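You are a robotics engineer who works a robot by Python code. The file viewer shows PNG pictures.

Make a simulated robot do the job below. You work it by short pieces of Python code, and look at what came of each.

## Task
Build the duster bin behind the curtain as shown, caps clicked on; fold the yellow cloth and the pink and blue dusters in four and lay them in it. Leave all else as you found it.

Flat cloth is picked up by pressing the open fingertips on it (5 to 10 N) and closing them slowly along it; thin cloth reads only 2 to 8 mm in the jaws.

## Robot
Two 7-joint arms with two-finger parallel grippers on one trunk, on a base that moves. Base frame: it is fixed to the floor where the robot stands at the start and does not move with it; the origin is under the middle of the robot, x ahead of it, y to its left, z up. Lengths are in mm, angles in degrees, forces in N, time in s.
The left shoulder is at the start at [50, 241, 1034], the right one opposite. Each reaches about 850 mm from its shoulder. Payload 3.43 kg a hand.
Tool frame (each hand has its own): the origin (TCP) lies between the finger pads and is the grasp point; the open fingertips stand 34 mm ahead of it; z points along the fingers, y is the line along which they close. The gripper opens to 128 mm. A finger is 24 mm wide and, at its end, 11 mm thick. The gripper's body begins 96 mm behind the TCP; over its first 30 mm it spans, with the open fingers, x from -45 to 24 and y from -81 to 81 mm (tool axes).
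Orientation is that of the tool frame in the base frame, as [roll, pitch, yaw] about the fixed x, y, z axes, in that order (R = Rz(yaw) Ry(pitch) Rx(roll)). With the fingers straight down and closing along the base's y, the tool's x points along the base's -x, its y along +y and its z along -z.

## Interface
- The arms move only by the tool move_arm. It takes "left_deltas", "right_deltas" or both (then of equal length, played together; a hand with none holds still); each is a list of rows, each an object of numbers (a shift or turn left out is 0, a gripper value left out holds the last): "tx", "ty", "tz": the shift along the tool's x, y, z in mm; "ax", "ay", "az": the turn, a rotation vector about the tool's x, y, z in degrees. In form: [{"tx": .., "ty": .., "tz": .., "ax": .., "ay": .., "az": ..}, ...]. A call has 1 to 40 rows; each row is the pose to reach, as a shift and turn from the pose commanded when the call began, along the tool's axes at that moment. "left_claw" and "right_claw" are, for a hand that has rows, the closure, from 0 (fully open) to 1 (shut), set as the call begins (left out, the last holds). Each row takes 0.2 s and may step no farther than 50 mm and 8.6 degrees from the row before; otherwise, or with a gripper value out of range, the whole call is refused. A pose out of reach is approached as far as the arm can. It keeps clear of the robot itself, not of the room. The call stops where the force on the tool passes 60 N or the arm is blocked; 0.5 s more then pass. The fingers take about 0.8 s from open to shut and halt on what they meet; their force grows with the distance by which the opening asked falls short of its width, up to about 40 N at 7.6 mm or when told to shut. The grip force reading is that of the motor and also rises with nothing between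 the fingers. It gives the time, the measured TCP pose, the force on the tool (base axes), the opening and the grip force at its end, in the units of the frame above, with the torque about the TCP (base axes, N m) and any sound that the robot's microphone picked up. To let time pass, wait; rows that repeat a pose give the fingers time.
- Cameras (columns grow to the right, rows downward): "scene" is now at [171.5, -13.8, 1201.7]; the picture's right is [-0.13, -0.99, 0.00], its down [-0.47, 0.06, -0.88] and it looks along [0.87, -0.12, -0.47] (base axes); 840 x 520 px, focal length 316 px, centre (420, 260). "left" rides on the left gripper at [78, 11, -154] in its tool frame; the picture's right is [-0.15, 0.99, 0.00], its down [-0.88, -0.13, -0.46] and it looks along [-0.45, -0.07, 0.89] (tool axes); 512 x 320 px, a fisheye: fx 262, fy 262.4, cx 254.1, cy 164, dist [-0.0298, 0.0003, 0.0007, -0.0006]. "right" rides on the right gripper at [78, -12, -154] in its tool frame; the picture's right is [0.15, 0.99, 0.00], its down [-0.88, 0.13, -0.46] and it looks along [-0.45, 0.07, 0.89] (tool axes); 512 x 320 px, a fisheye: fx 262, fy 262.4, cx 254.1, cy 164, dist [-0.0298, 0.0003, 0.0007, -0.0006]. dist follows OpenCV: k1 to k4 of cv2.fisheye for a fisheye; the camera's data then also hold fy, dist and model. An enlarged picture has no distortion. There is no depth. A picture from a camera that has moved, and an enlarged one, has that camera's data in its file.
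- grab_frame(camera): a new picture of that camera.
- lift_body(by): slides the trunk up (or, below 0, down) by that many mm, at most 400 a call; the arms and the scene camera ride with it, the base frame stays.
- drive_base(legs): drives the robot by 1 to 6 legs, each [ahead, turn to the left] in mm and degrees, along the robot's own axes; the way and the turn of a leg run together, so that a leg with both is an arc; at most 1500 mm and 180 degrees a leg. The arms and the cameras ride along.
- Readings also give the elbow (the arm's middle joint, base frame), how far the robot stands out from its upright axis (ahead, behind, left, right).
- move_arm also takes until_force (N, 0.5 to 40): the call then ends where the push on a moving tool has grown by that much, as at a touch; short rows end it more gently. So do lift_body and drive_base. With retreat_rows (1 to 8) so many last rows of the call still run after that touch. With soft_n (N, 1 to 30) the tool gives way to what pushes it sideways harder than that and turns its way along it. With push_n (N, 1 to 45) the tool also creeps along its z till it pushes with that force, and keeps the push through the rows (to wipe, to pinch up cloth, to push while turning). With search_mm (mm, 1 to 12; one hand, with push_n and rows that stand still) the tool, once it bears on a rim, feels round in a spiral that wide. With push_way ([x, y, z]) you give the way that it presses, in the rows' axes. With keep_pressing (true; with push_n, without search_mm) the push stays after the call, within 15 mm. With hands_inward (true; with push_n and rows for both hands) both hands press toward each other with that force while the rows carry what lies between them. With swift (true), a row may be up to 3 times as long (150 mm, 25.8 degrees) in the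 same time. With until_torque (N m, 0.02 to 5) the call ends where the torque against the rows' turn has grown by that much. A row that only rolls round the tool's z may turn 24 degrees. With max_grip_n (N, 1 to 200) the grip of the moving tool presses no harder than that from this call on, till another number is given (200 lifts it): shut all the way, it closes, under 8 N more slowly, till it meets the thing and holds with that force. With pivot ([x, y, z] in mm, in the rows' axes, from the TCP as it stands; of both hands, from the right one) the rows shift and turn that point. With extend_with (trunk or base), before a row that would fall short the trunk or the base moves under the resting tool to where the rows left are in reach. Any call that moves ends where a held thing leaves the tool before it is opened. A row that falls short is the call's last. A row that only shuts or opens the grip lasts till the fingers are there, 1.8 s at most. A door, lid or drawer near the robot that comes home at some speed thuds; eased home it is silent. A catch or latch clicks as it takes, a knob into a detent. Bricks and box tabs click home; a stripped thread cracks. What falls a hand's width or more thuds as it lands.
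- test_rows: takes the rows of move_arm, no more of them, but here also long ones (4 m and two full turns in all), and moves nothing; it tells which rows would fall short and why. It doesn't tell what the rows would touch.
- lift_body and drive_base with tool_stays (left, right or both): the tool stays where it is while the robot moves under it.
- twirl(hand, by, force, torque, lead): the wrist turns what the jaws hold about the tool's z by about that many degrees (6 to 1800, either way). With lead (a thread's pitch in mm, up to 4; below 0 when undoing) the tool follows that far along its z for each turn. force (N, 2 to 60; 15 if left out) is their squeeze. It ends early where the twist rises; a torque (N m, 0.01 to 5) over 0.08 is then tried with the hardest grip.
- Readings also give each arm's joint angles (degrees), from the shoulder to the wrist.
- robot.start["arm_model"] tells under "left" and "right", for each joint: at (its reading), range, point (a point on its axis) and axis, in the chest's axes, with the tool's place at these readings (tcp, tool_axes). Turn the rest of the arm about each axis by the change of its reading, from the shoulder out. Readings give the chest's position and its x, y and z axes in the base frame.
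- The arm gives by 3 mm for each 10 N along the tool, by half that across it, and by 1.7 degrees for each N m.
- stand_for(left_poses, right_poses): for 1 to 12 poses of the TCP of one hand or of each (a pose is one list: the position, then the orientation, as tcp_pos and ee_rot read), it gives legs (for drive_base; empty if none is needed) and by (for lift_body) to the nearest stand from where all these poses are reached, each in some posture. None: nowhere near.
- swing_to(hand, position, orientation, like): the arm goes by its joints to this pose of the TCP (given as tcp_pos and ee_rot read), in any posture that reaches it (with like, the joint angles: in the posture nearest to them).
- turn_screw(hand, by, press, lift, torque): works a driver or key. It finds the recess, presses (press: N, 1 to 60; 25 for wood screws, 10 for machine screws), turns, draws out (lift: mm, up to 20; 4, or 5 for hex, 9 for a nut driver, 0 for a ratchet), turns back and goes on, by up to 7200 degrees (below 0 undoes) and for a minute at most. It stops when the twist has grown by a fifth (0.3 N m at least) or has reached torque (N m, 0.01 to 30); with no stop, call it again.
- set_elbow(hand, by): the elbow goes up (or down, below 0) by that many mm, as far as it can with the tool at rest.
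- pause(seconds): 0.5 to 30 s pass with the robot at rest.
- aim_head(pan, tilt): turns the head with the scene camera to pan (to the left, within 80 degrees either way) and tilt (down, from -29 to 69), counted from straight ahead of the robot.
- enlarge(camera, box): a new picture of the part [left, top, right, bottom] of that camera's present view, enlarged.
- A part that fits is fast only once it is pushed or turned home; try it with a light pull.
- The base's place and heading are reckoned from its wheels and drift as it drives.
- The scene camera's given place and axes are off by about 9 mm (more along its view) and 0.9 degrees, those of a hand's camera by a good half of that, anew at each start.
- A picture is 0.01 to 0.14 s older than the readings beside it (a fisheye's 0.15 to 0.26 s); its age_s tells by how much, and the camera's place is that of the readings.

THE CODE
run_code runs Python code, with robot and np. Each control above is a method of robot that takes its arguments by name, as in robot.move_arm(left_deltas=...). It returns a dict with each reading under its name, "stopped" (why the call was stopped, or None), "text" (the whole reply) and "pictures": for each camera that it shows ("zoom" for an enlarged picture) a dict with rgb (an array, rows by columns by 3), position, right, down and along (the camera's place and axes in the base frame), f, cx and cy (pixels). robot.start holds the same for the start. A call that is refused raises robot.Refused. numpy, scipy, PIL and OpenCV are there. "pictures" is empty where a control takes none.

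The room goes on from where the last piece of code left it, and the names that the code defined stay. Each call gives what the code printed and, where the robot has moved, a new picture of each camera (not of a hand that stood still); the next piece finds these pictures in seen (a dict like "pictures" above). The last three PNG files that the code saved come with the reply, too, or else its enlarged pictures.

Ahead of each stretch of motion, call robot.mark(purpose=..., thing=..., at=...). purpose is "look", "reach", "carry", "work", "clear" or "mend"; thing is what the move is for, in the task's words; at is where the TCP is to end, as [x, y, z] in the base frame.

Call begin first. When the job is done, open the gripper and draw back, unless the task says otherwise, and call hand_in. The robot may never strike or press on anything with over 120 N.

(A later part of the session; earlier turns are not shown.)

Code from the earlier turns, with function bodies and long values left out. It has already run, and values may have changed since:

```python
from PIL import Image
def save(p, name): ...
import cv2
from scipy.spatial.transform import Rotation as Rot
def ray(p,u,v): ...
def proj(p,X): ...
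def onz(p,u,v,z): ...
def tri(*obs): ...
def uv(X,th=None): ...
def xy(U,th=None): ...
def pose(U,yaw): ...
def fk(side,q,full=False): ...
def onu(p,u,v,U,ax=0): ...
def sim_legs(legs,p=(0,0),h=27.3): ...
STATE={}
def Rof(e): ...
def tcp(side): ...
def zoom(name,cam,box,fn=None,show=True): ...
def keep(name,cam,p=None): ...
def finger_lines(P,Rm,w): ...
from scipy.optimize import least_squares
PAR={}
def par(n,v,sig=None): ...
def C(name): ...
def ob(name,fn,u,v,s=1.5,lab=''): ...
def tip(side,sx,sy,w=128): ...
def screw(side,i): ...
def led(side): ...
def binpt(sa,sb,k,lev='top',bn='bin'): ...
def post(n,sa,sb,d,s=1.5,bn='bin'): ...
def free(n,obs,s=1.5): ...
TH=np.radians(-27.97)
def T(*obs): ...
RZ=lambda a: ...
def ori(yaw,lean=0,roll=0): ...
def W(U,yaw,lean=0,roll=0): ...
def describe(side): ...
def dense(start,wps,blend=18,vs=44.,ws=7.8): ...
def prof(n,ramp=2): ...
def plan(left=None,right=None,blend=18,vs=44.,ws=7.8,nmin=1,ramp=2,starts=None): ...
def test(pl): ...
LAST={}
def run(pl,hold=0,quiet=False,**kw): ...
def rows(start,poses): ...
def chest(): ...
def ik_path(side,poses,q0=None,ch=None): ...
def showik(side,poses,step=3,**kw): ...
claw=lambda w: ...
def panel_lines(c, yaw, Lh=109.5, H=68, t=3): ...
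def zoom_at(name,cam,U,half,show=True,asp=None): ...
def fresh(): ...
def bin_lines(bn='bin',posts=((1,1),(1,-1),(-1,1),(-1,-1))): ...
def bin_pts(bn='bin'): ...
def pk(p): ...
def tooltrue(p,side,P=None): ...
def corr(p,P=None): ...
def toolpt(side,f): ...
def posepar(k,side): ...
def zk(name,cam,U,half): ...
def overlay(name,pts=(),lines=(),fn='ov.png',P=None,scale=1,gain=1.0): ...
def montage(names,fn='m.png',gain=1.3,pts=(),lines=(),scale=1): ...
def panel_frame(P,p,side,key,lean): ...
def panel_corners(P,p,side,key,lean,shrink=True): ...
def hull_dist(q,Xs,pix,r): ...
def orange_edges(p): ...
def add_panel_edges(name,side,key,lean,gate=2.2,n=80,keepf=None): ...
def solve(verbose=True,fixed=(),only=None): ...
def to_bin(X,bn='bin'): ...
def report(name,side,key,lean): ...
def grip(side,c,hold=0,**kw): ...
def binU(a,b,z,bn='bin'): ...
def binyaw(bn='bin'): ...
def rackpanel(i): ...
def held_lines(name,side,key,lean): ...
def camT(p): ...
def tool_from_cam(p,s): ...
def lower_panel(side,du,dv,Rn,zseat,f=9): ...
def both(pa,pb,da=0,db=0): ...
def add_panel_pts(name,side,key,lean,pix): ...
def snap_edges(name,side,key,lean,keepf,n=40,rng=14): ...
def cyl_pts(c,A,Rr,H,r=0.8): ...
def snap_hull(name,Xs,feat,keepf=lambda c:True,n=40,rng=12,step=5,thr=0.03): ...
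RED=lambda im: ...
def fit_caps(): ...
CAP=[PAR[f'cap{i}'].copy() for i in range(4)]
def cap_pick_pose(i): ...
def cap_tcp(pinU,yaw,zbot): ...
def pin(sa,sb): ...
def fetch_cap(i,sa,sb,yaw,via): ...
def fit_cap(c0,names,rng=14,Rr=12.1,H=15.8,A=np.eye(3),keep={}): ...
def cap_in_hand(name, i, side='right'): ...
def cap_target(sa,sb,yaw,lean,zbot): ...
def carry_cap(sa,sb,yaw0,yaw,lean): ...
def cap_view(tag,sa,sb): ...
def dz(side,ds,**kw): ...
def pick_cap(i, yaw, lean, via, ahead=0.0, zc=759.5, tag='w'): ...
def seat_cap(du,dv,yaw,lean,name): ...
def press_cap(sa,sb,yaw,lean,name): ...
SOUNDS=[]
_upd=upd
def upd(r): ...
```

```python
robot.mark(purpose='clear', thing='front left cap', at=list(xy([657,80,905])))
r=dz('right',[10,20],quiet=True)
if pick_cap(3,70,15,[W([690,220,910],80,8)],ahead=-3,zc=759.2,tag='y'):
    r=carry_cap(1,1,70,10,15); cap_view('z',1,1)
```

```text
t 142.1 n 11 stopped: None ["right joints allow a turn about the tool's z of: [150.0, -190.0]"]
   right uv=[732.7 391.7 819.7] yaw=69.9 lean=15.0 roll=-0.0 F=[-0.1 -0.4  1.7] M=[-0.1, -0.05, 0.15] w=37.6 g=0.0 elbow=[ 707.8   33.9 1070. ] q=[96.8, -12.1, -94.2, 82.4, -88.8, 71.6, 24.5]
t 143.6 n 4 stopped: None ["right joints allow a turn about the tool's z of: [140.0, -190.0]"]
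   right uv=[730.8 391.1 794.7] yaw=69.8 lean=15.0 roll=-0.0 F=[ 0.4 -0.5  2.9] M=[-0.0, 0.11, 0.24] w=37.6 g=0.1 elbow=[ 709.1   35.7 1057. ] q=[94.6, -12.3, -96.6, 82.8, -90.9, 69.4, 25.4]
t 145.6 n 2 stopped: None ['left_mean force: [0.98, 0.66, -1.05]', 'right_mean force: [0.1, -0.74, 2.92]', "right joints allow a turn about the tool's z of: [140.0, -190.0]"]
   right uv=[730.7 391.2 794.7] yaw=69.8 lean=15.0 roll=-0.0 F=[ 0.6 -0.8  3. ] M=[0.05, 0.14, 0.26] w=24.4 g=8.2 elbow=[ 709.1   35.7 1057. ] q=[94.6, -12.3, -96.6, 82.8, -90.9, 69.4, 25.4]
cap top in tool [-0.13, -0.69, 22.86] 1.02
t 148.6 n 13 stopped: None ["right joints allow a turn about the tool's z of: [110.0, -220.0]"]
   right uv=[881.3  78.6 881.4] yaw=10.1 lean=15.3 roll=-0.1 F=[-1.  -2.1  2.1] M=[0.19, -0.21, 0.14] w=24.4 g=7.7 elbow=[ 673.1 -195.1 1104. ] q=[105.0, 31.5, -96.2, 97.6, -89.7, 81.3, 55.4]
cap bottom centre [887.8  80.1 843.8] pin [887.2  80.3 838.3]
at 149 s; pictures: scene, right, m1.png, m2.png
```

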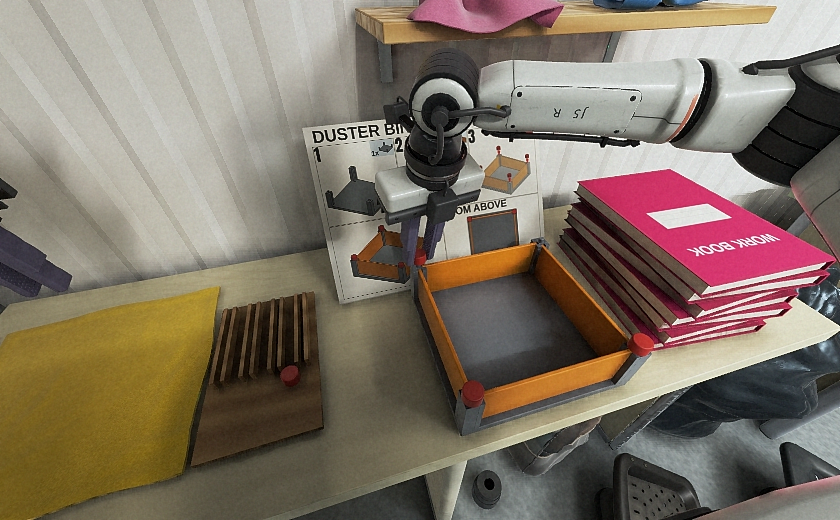

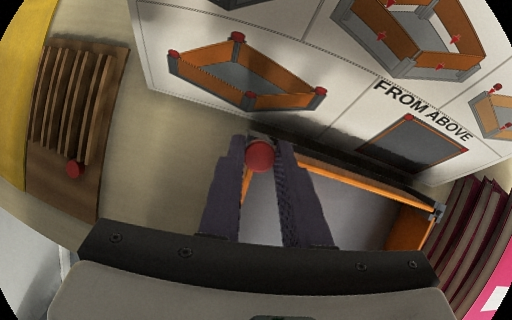

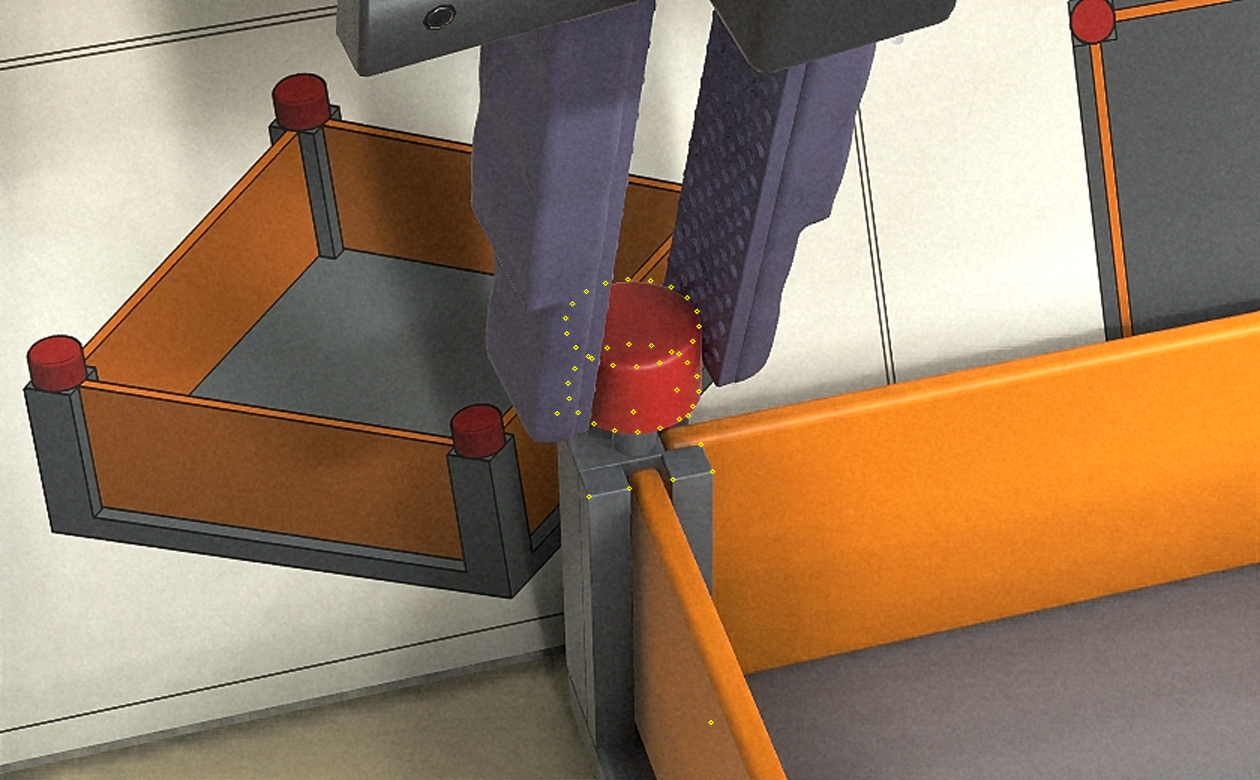

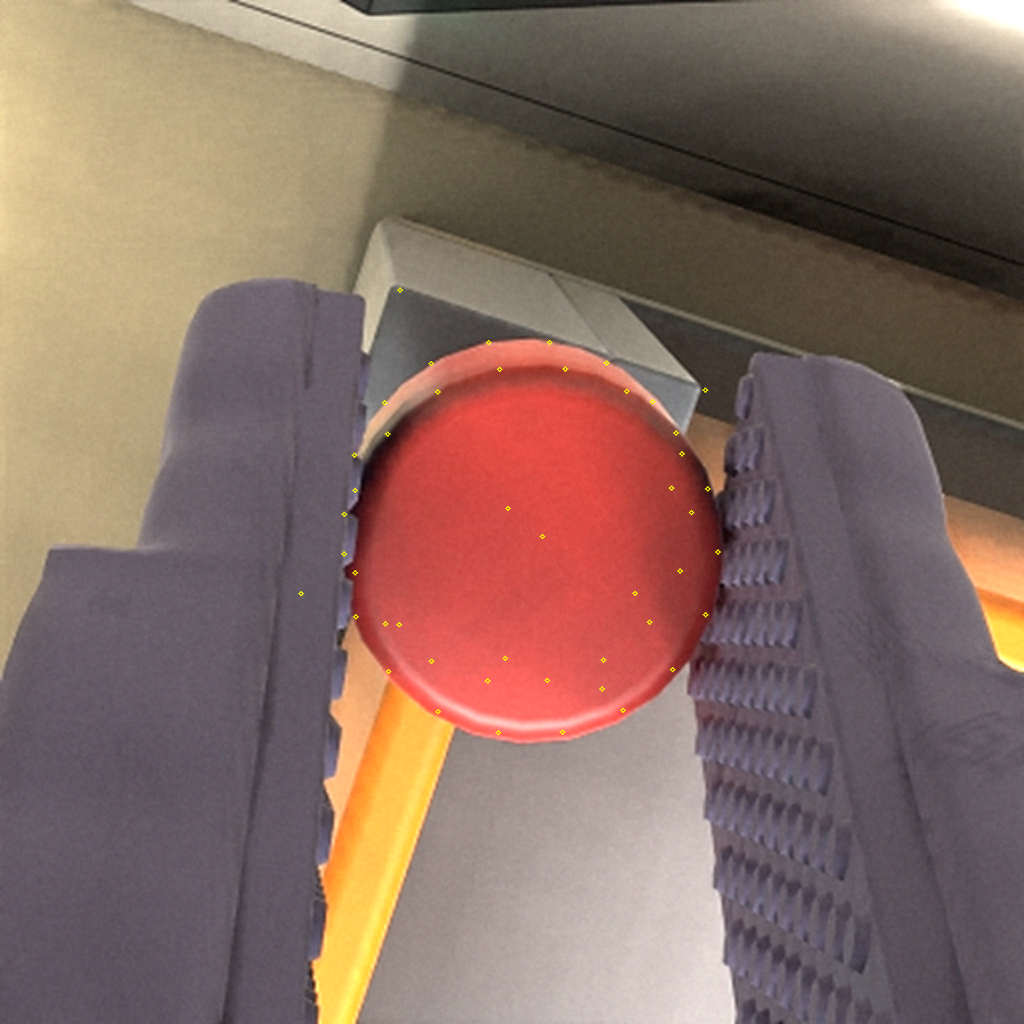

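```python
def press_cap(sa,sb,yaw,lean,name):
    U=uv(tcp('right')[0]); Rn=ori(yaw,lean); pU=pin(sa,sb); n0=len(SOUNDS)
    grip('right',claw(32),quiet=True)
    cl,sl=np.cos(np.radians(lean)),np.sin(np.radians(lean)); d=(34*sl-11*cl) if lean>1 else 0
    top=np.array([pU[0]-d*np.cos(np.radians(yaw)),pU[1]-d*np.sin(np.radians(yaw)),849.0+34*cl+12*sl])+[-0.2,0.1,0]
    robot.mark(purpose='work', thing=f'press the {name} cap home', at=list(xy(top)))
    run({'right':[(xy([U[0],U[1],U[2]+9]),Rn),(xy([U[0],U[1],top[2]+3]),Rn),(xy(top+[0,0,4]),Rn)]},quiet=True)
    grip('right',claw(3),max_grip_n=20,quiet=True)
    r=dz('right',[-2,-4,-6,-9,-12,-15,-16,-16])
    if len(SOUNDS)==n0: r=dz('right',[-3,-6,-6])
    return len(SOUNDS)>n0
if seat_cap(-0.1,0.8,10,15,'back left'):
    print('snapped',press_cap(1,1,10,15,'back left'))
```

```text
t 150.5 n 8 stopped: None ["right joints allow a turn about the tool's z of: [110.0, -220.0]"]
   right uv=[881.1  79.2 869.6] yaw=10.1 lean=14.9 roll=0.2 F=[ 0.8 -2.2  3.1] M=[0.33, 0.03, 0.14] w=24.4 g=8.6 elbow=[ 674.9 -194.1 1098. ] q=[103.8, 31.4, -96.7, 97.6, -90.4, 80.3, 55.5]
went 11.8 of 12.2
  >> 155.7 heard: snap
t 155.7 n 8 stopped: None ["right joints allow a turn about the tool's z of: [110.0, -220.0]", 'heard: snap']
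   right uv=[889.1  81.3 883.7] yaw=9.6 lean=15.8 roll=-0.1 F=[-0.3 -1.8 21. ] M=[-0.25, 0.2, 0.06] w=1.7 g=0.0 elbow=[ 675.7 -189.2 1107. ] q=[105.4, 30.3, -97.0, 95.6, -89.6, 80.5, 55.0]
snapped True
at 156 s; pictures: scene, right
```

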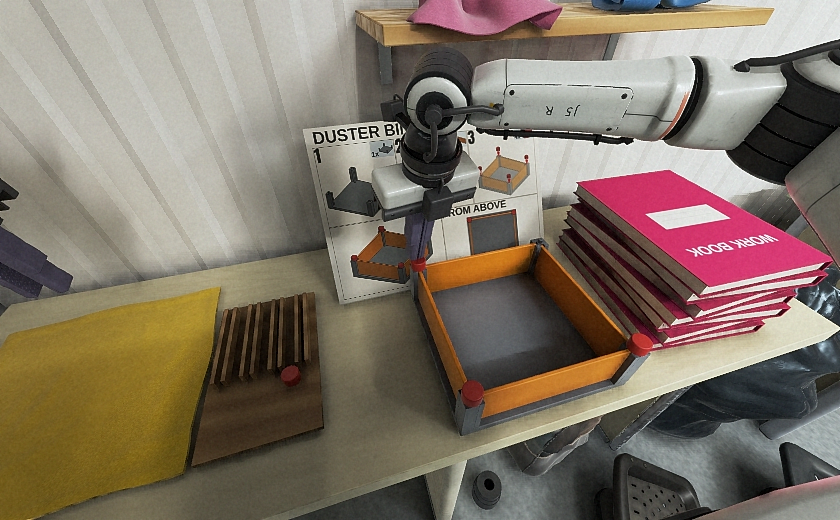

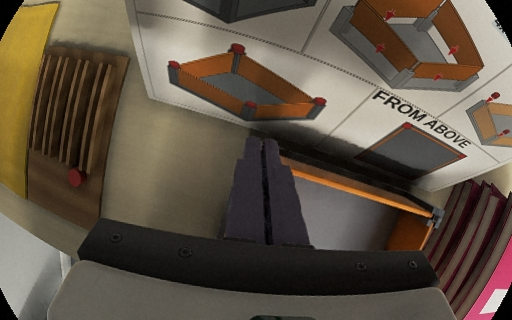

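```python
q=C('n_r1')
print([uv(onz(q,u/1.5,v/1.5,756.7)) for u,v in [(511,168),(514,108),(466,440),(439,590),(442,540)]],[uv(onz(q,u/1.5,v/1.5,774)) for u,v in [(617,95),(605,165),(558,390),(548,460),(532,558),(525,630)]], uv(CAP[0]))
fresh(); zk('aa_s','scene',[783,301,765],70); c_,e=fit_cap(CAP[0],['aa_s'],rng=8); print(uv(c_),e)
```

```text
[array([797.8, 311.5, 756.7]), array([797.1, 316.7, 756.7]), array([798.2, 287.4, 756.7]), array([798.3, 273.8, 756.7]), array([797.7, 278.3, 756.7])] [array([798. , 317.2, 774. ]), array([798.1, 311.5, 774. ]), array([797.7, 293.1, 774. ]), array([797.9, 287.3, 774. ]), array([798.1, 279.2, 774. ]), array([798.7, 273.2, 774. ])] [782.8 300.4 772.8]
[783.  300.9 772.8] 0.49
at 156 s; pictures: 303_zoom.png
```

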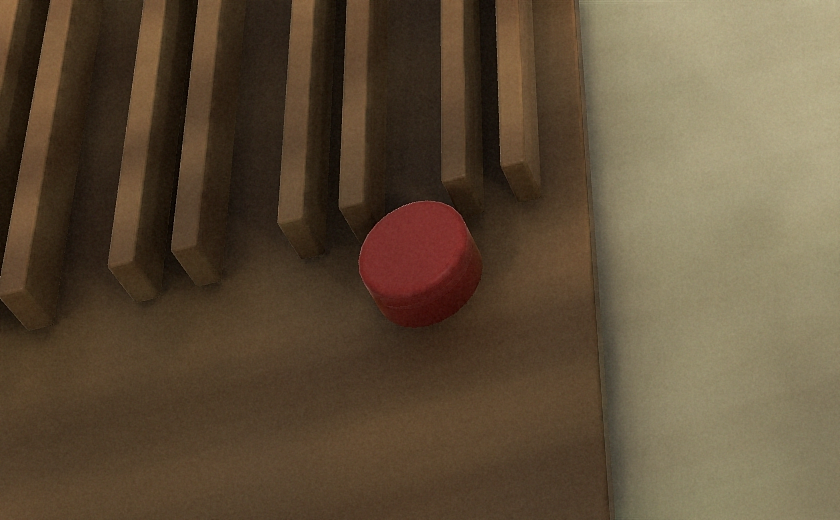

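```python
CAP[0]=(CAP[0]+c_)/2
robot.mark(purpose='clear', thing='back left cap', at=list(xy([870,90,905])))
r=dz('right',[8,16],quiet=True)
if pick_cap(0,0,15,[W([845,150,905],5,15)],ahead=-0.3,zc=759.0,tag='ab'):
    r=carry_cap(1,-1,0,0,15); cap_view('ac',1,-1)
```

```text
t 158.7 n 9 stopped: None ["right joints allow a turn about the tool's z of: [90.0, -260.0]"]
   right uv=[773.2 300.7 818.5] yaw=0.2 lean=15.0 roll=-0.3 F=[ 2.  -1.   3.1] M=[0.19, 0.43, -0.04] w=36.6 g=0.1 elbow=[ 708.9    6.2 1101.1] q=[103.3, -6.8, -100.2, 89.7, -91.8, 80.1, 95.7]
t 160.1 n 4 stopped: None ["right joints allow a turn about the tool's z of: [90.0, -260.0]"]
   right uv=[774.6 300.1 795.7] yaw=0.2 lean=15.1 roll=0.2 F=[0.4 0.5 2.8] M=[-0.13, 0.26, -0.07] w=36.6 g=0.1 elbow=[ 711.6    5.4 1089. ] q=[101.1, -6.7, -102.3, 90.2, -94.2, 77.7, 96.8]
t 162.1 n 2 stopped: None ['left_mean force: [0.47, -0.75, -2.0]', 'right_mean force: [-0.16, -0.04, 2.46]', "right joints allow a turn about the tool's z of: [90.0, -260.0]"]
   right uv=[774.6 300.1 795.6] yaw=0.0 lean=15.1 roll=0.2 F=[-0.4 -0.3  2.3] M=[-0.03, 0.11, 0.06] w=24.4 g=8.5 elbow=[ 711.1    6.3 1089. ] q=[101.1, -6.8, -102.3, 90.1, -94.2, 77.8, 96.9]
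cap top in tool [1.72, -0.26, 24.36] 0.26
t 165.5 n 15 stopped: None ["right joints allow a turn about the tool's z of: [130.0, -200.0]"]
   right uv=[ 878.7 -150.3  880.1] yaw=0.1 lean=14.6 roll=0.0 F=[-0.5 -1.5  2.2] M=[0.17, -0.21, 0.24] w=24.4 g=8.7 elbow=[ 566.8 -310.4 1078. ] q=[105.5, 61.3, -97.1, 98.4, -90.3, 83.5, 36.1]
cap bottom centre [ 887.1 -150.3  841.4] pin [ 887.5 -150.1  838.3]
at 165 s; pictures: scene, right, m1.png, m2.png
```

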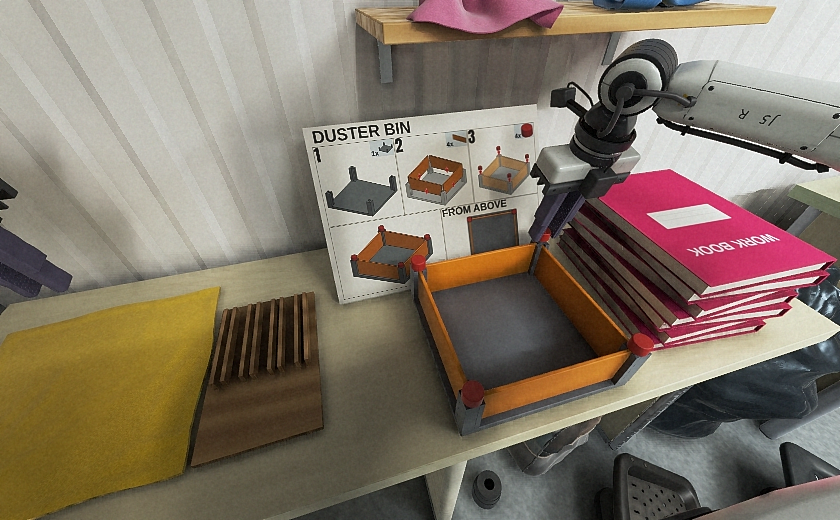

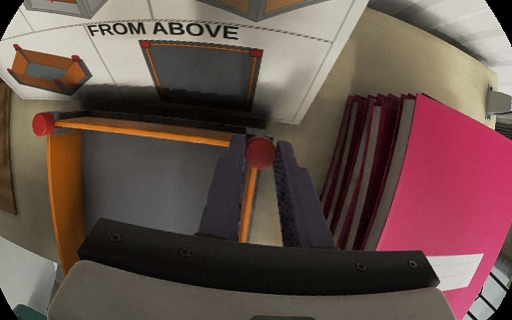

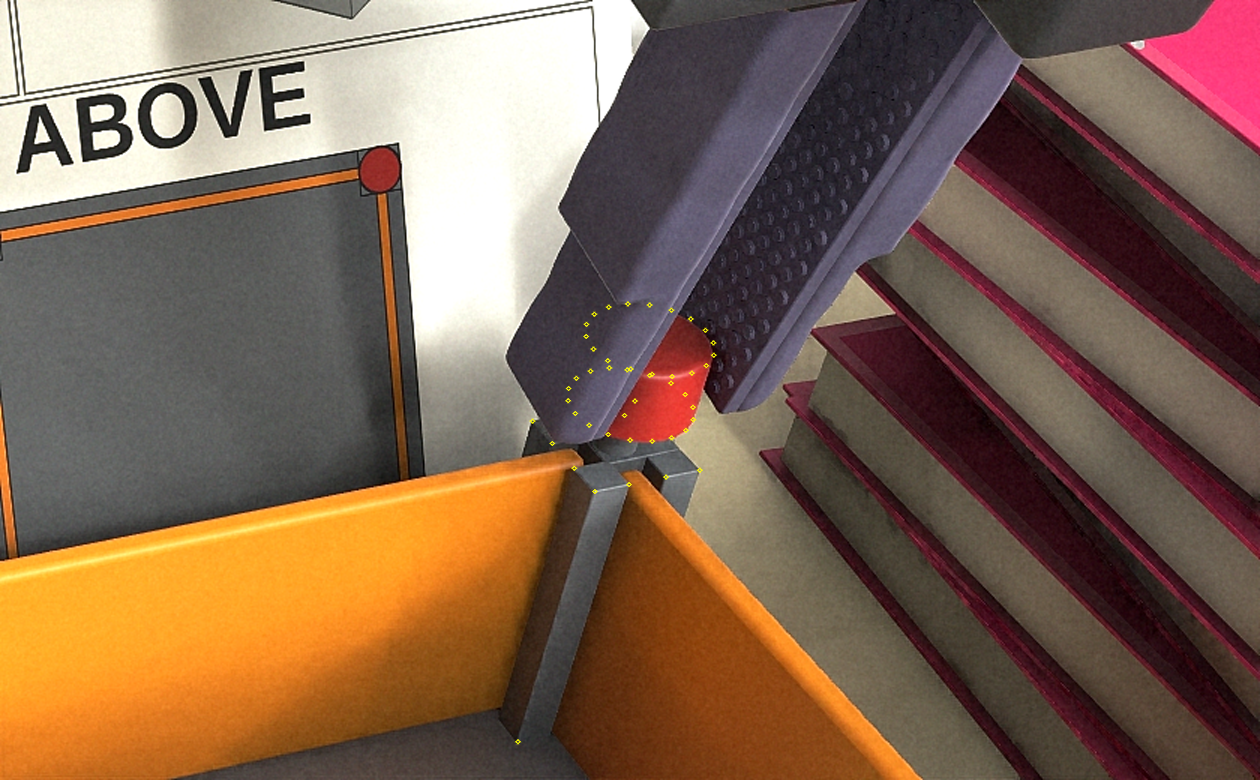

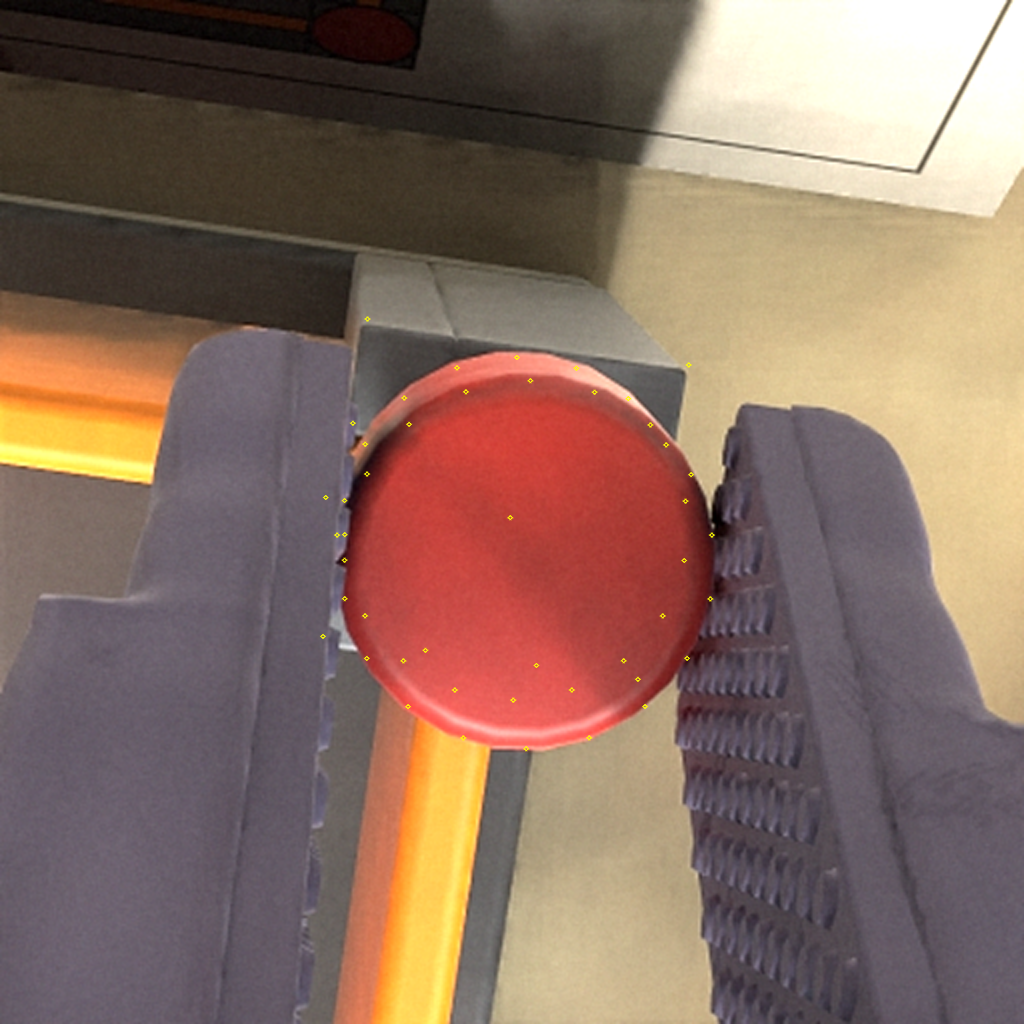

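```python
if seat_cap(0.0,0.4,0,15,'back right'):
    print('snapped',press_cap(1,-1,0,15,'back right'))
fresh()
zk('ad_l1','left',[900,570,750],130) if False else None
```

```text
t 167.6 n 8 stopped: stopped in row 8 (right hand): the force on the tool changed by as much as was asked; the commanded pose now lies on the row's line, as far along as the tool got ["right joints allow a turn about the tool's z of: [130.0, -210.0]", "stopped in row 8 (right hand): the force on the tool changed by as much as was asked; the commanded pose now lies on the row's line, as far along as the tool got"]
   right uv=[ 879.2 -149.4  874.6] yaw=0.1 lean=15.6 roll=-0.3 F=[ 1.3 -0.5  1.8] M=[-0.03, 0.35, 0.09] w=24.8 g=8.5 elbow=[ 565.  -311.4 1075. ] q=[104.8, 61.8, -97.2, 99.7, -91.7, 82.3, 37.0]
went 5.5 of 9.8
at 168 s; pictures: scene, right
```

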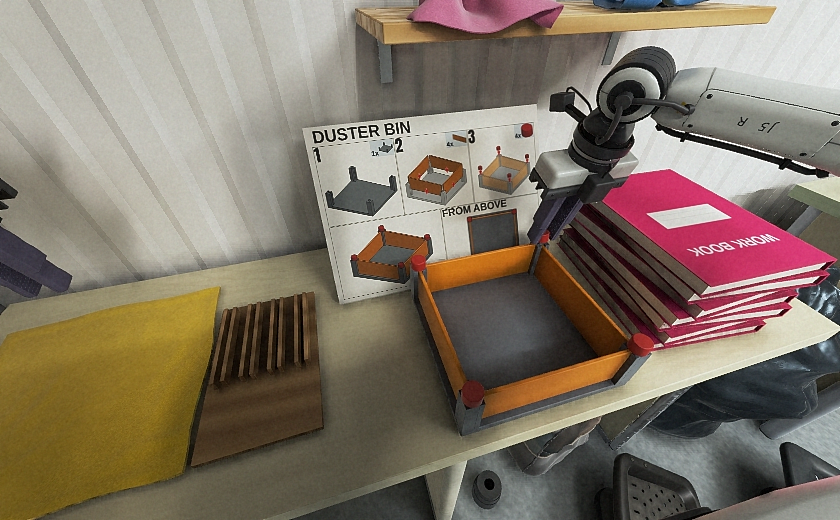

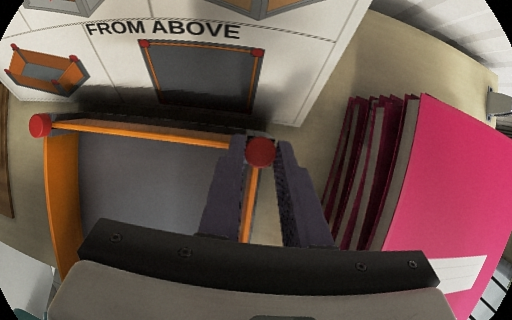

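```python
cap_view('ae',1,-1)
```

```text
cap bottom centre [ 888.2 -149.6  836.1] pin [ 887.5 -150.1  838.3]
at 168 s; pictures: m1.png, m2.png
```

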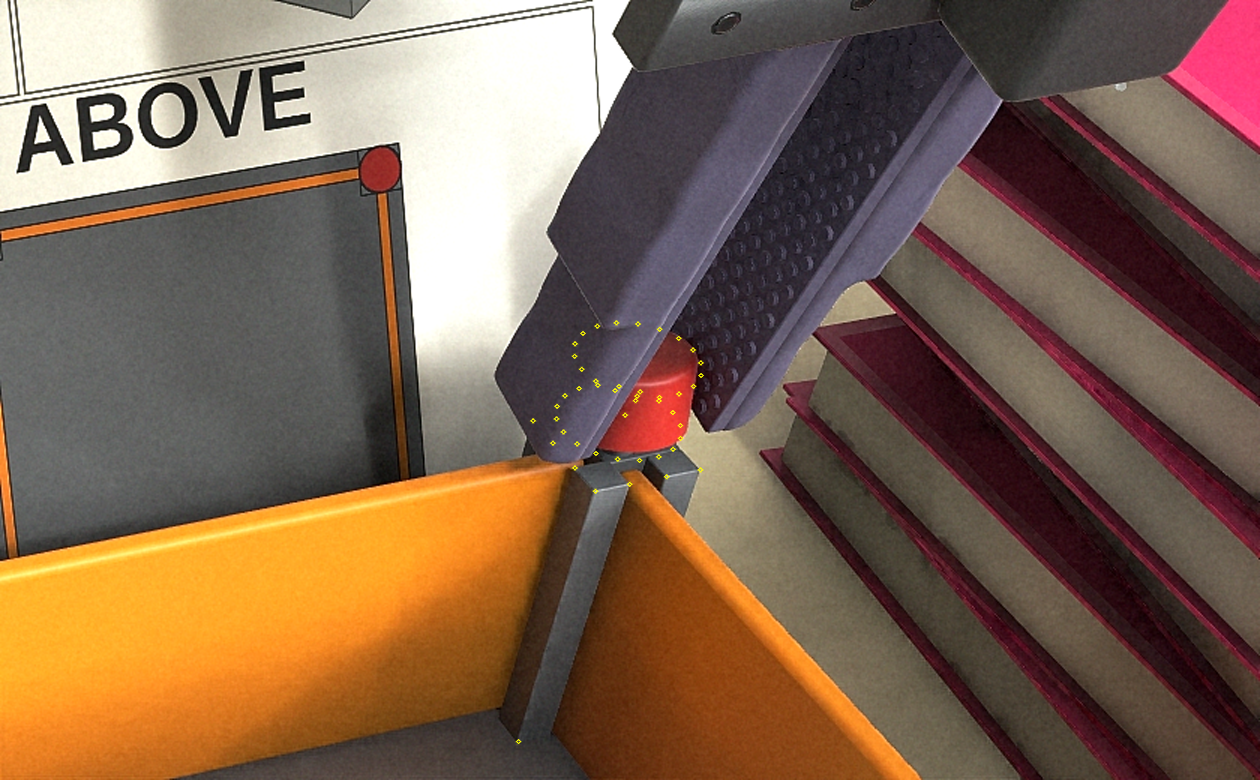

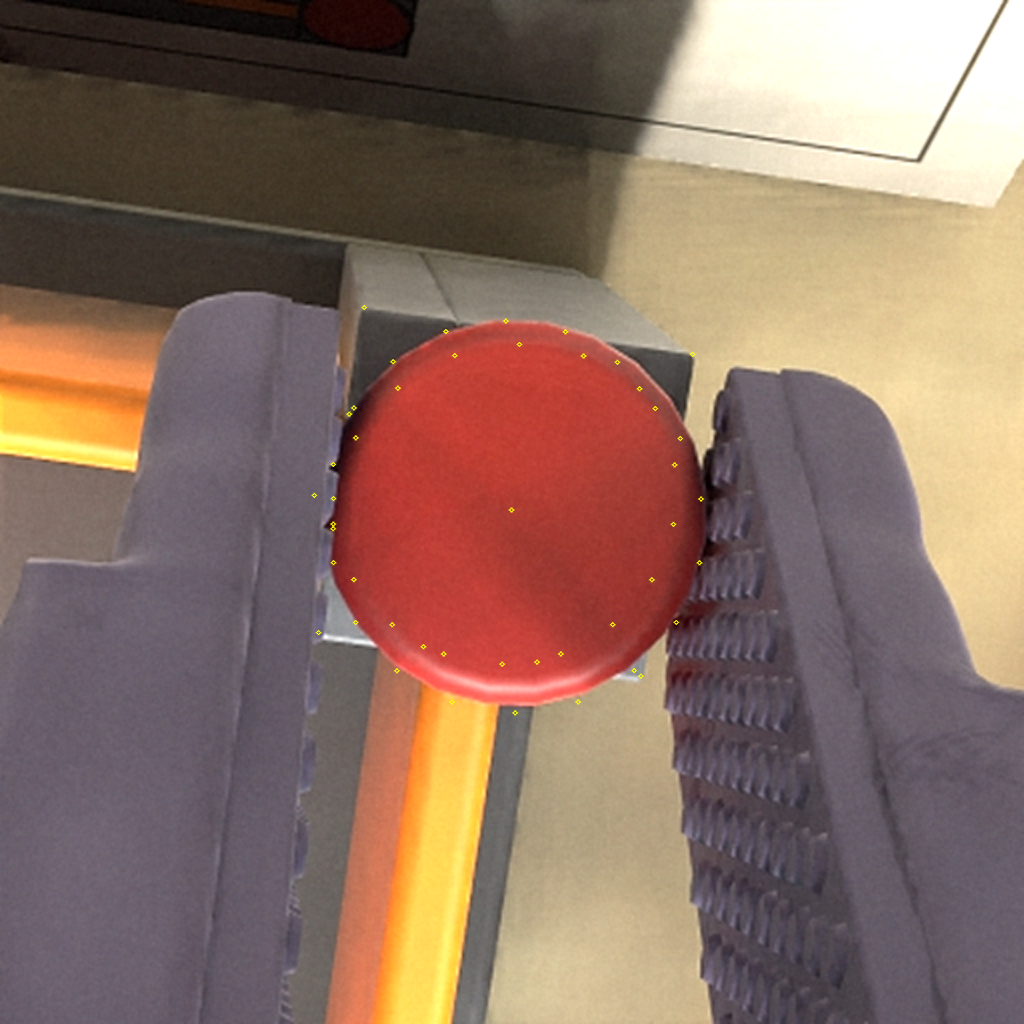

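```python
def fit_cap_pose(tag,keep,c0,rv0=(0,0),Rr=12.25,H=16.2):
    x=np.array([*c0,*rv0],float)
    mk=lambda x,r: cyl_pts(xy(x[:3]),RZ(np.degrees(TH))@Rot.from_rotvec(np.radians([x[3],x[4],0])).as_matrix(),Rr,H,r)
    for it in range(3):
        obs=[(C(n_),snap_hull(n_,mk(x,0),RED,rng=10 if it==0 else 6,step=3,thr=0.015,keepf=kf)) for n_,kf in keep.items()]
        f=lambda x: np.concatenate([hull_dist(q,mk(x,0.8),pix,0.8)/0.15 for q,pix in obs]+[(x[:3]-c0)/2,x[3:]/10])
        s=least_squares(f,x,loss='cauchy'); x=s.x
    A=Rot.from_rotvec(np.radians([x[3],x[4],0])).as_matrix()
    print('top',x[:3].round(2).tolist(),'tilt',x[3:].round(1),'mouth',(x[:3]+A@[0,0,-H]).round(2).tolist(),np.median(np.abs(s.fun)).round(2))
    return x,mk(x,0)
x_,X_=fit_cap_pose('ac',{'ac_s':lambda c:(c[0]>412+(280-c[1])*0.6),'ac_r':lambda c:abs(c[0]-264)<80},[887.1,-150.3,857.4])
x_,X_=fit_cap_pose('ae',{'ae_s':lambda c:(c[0]>405+(290-c[1])*0.6),'ae_r':lambda c:abs(c[0]-260)<80},[888.6,-149.6,853],(0,7))
montage(['ae_s'],'m1.png',pts=list(X_[::2]),scale=1.5)
print([uv(onz(C('ae_r'),u/2,v/2,830.7)) for u,v in [(360,309),(693,355)]],[uv(binpt(1,-1,k)(PAR)) for k in('B1','O')])
```

```text
top [887.03, -150.32, 857.08] tilt [ 0.9 -2.2] mouth [887.64, -150.06, 840.89] 0.61
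top [889.03, -149.19, 852.95] tilt [-3.1  2.9] mouth [888.21, -150.06, 836.79] 0.56
[array([ 899.2, -137.9,  830.7]), array([ 899.3, -161.9,  830.7])] [array([ 899.3, -138.2,  830.6]), array([ 899.3, -161.8,  830.6])]
at 168 s; pictures: m1.png
```

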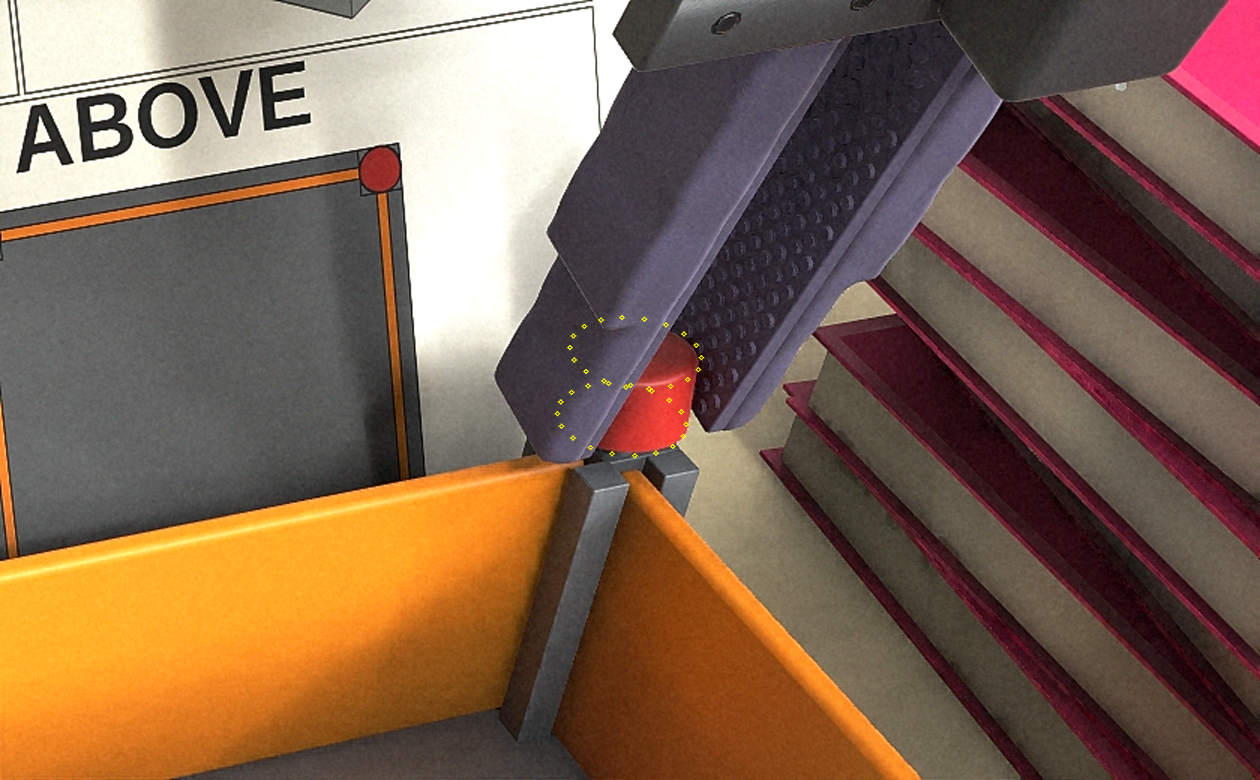

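```python
robot.mark(purpose='mend', thing='ease the back right cap onto its pin', at=list(xy([878,-150,869])))
U=uv(tcp('right')[0]); Rn=ori(0,15)
r=run({'right':[(xy(U+d),Rn) for d in [[-1.0,-0.4,0.3],[-1.4,-0.5,0],[-1.4,-0.5,-1],[-1.3,-0.5,-2.5],[-1.2,-0.5,-4],[-1.2,-0.5,-5.5],[-1.2,-0.5,-6.5]]]},until_force=6)
cap_view('af',1,-1)
x_,X_=fit_cap_pose('af',{'af_s':lambda c:(c[0]>400+(300-c[1])*0.6),'af_r':lambda c:abs(c[0]-260)<80},[887.6,-149.9,uv(tcp('right')[0])[2]-21.6],(0,3))
```

```text
t 169.3 n 7 stopped: None ["right joints allow a turn about the tool's z of: [130.0, -200.0]"]
   right uv=[ 877.9 -150.   869.8] yaw=-0.6 lean=14.7 roll=0.3 F=[ 3.2 -2.2  3.6] M=[0.12, 0.11, 0.01] w=24.4 g=8.5 elbow=[ 565.5 -312.2 1073. ] q=[104.2, 61.8, -97.1, 99.1, -91.1, 82.2, 37.1]
cap bottom centre [ 886.3 -149.8  831.1] pin [ 887.5 -150.1  838.3]
top [886.49, -149.96, 847.76] tilt [ 1.  -2.5] mouth [887.18, -149.67, 831.58] 0.89
at 169 s; pictures: scene, right, m1.png, m2.png
```

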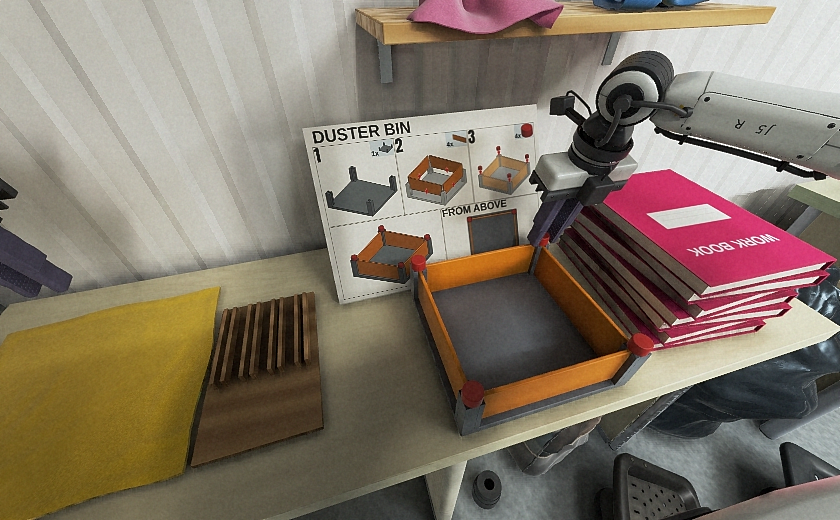

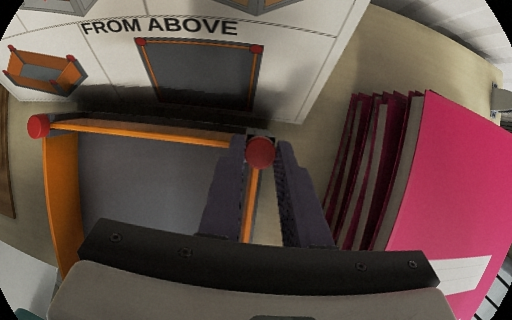

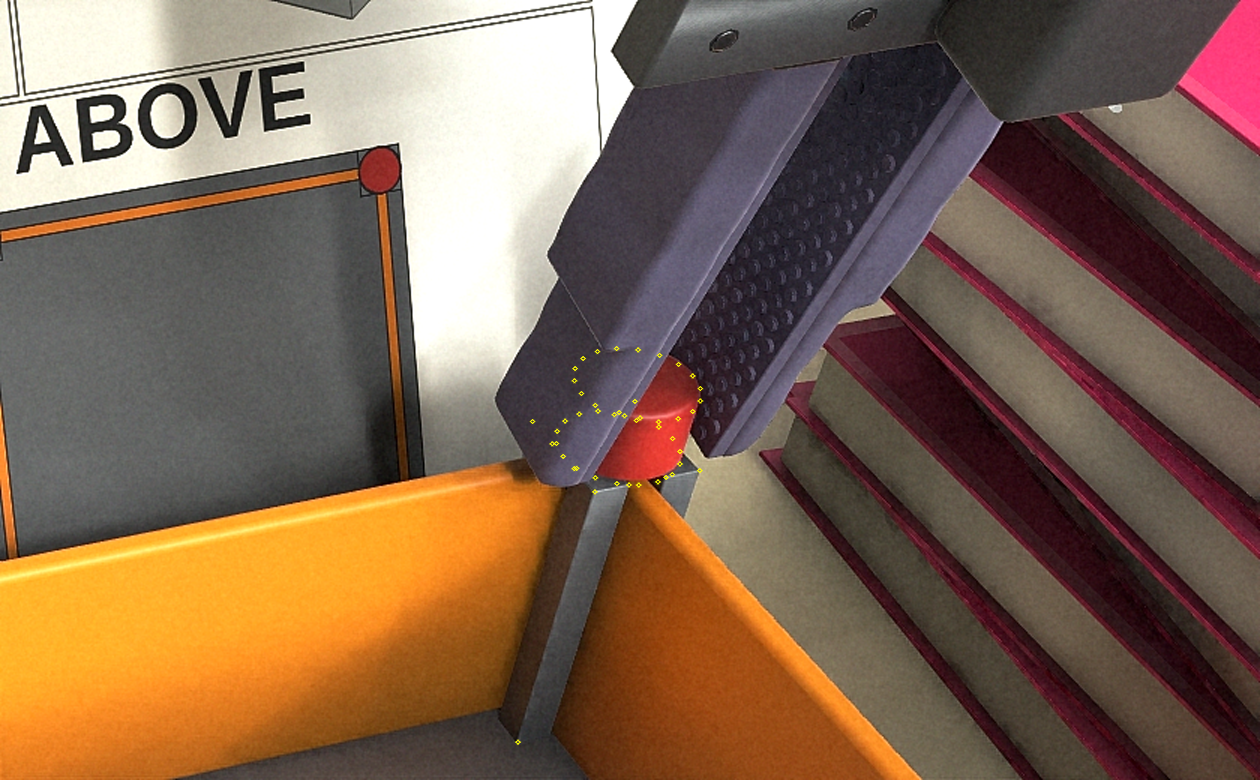

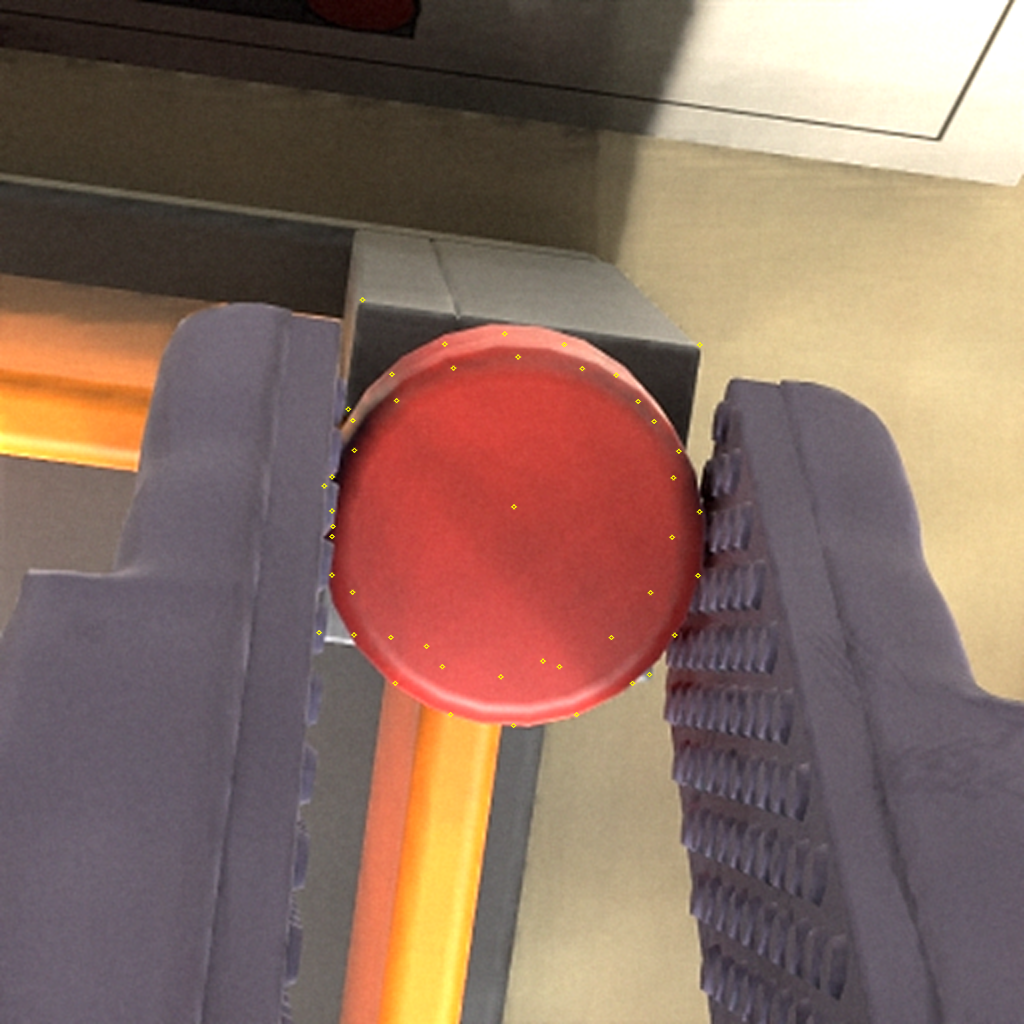

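```python
print('snapped',press_cap(1,-1,0,15,'back right'))
```

```text
>> 174.2 heard: snap
t 174.2 n 8 stopped: None ["right joints allow a turn about the tool's z of: [130.0, -200.0]", 'heard: snap']
   right uv=[ 889.3 -150.7  883.7] yaw=-0.0 lean=15.4 roll=0.1 F=[-1.  -3.1 18.5] M=[-0.01, 0.28, 0.2] w=3.6 g=0.6 elbow=[ 573.  -307.1 1076. ] q=[104.4, 60.1, -95.7, 96.0, -90.8, 83.3, 35.2]
snapped True
at 174 s; pictures: scene, right
```

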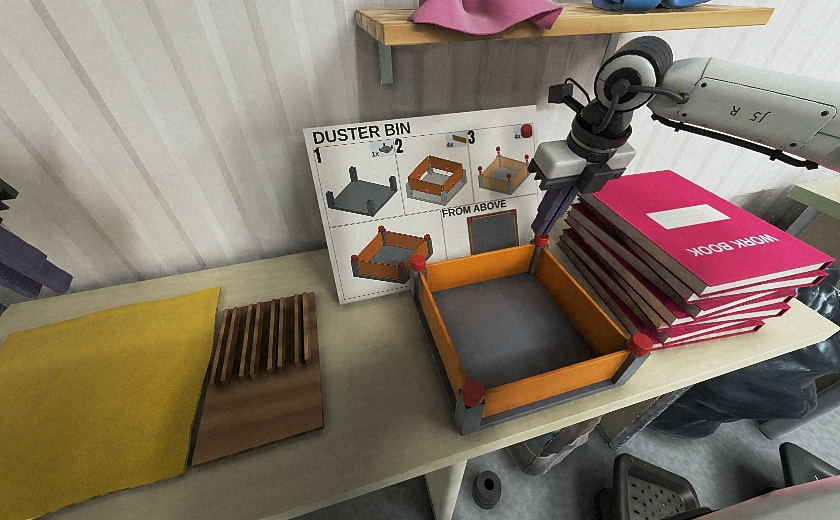

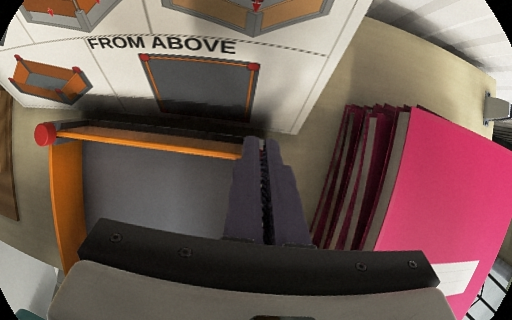

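```python
def projN(p,X):
    d=X-np.array(p['position']); c=np.stack([d@np.array(p['right']),d@np.array(p['down']),d@np.array(p['along'])],-1)
    if p.get('dist') is not None:
        r=np.hypot(c[...,0],c[...,1]); t=np.arctan2(r,c[...,2]); k=p['dist']; td=t*(1+k[0]*t**2+k[1]*t**4+k[2]*t**6+k[3]*t**8)
        return np.stack([p['cx']+p['f']*td*c[...,0]/r,p['cy']+p['fy']*td*c[...,1]/r],-1)
    z=np.where(c[...,2]>1,c[...,2],1e-6)
    return np.stack([p['cx']+p['f']*c[...,0]/z,p['cy']+p['f']*c[...,1]/z],-1)
def ortho(name,z=753,ur=(620,1100),vr=(360,840),s=1.6,gain=1.3,grid=50,marks=()):
    q=C(name); us=ur[1]-(np.arange(int((ur[1]-ur[0])*s))+.5)/s; vs=vr[1]-(np.arange(int((vr[1]-vr[0])*s))+.5)/s
    Ug,Vg=np.meshgrid(us,vs,indexing='ij'); X=np.stack([Ug*np.cos(TH)-Vg*np.sin(TH),Ug*np.sin(TH)+Vg*np.cos(TH),np.full_like(Ug,z)],-1)
    pp=(projN(q,X)-0.5).astype(np.float32)
    im=cv2.remap(np.clip(np.array(q['rgb'],np.float32)*gain,0,255).astype(np.uint8),pp[...,0],pp[...,1],cv2.INTER_CUBIC)
    if grid:
        ov=im.copy()
        for u in range(int(np.ceil(ur[0]/grid))*grid,int(ur[1]),grid):
            y=int((ur[1]-u)*s); cv2.line(ov,(0,y),(im.shape[1],y),(255,255,255),1); cv2.putText(im,str(u),(2,y-2),0,0.45,(0,0,0),3); cv2.putText(im,str(u),(2,y-2),0,0.45,(255,255,255),1)
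        for v in range(int(np.ceil(vr[0]/grid))*grid,int(vr[1]),grid):
            x=int((vr[1]-v)*s); cv2.line(ov,(x,0),(x,im.shape[0]),(255,255,255),1); cv2.putText(im,str(v),(x+2,12),0,0.45,(0,0,0),3); cv2.putText(im,str(v),(x+2,12),0,0.45,(255,255,255),1)
        im=cv2.addWeighted(im,0.8,ov,0.2,0)
    for m in marks: cv2.circle(im,(int((vr[1]-m[1])*s),int((ur[1]-m[0])*s)),4,(255,0,0),1,cv2.LINE_AA)
    return im
fresh()
Image.fromarray(np.hstack([ortho('A_left'),ortho('cur_left')])).save('m1.png')
zoom('ag_p','scene',[395,0,575,60],fn='m2.png'); zoom('ag_y','scene',[0,270,260,520],fn='m3.png')
```

```text
at 174 s; pictures: m1.png, m2.png, m3.png
```

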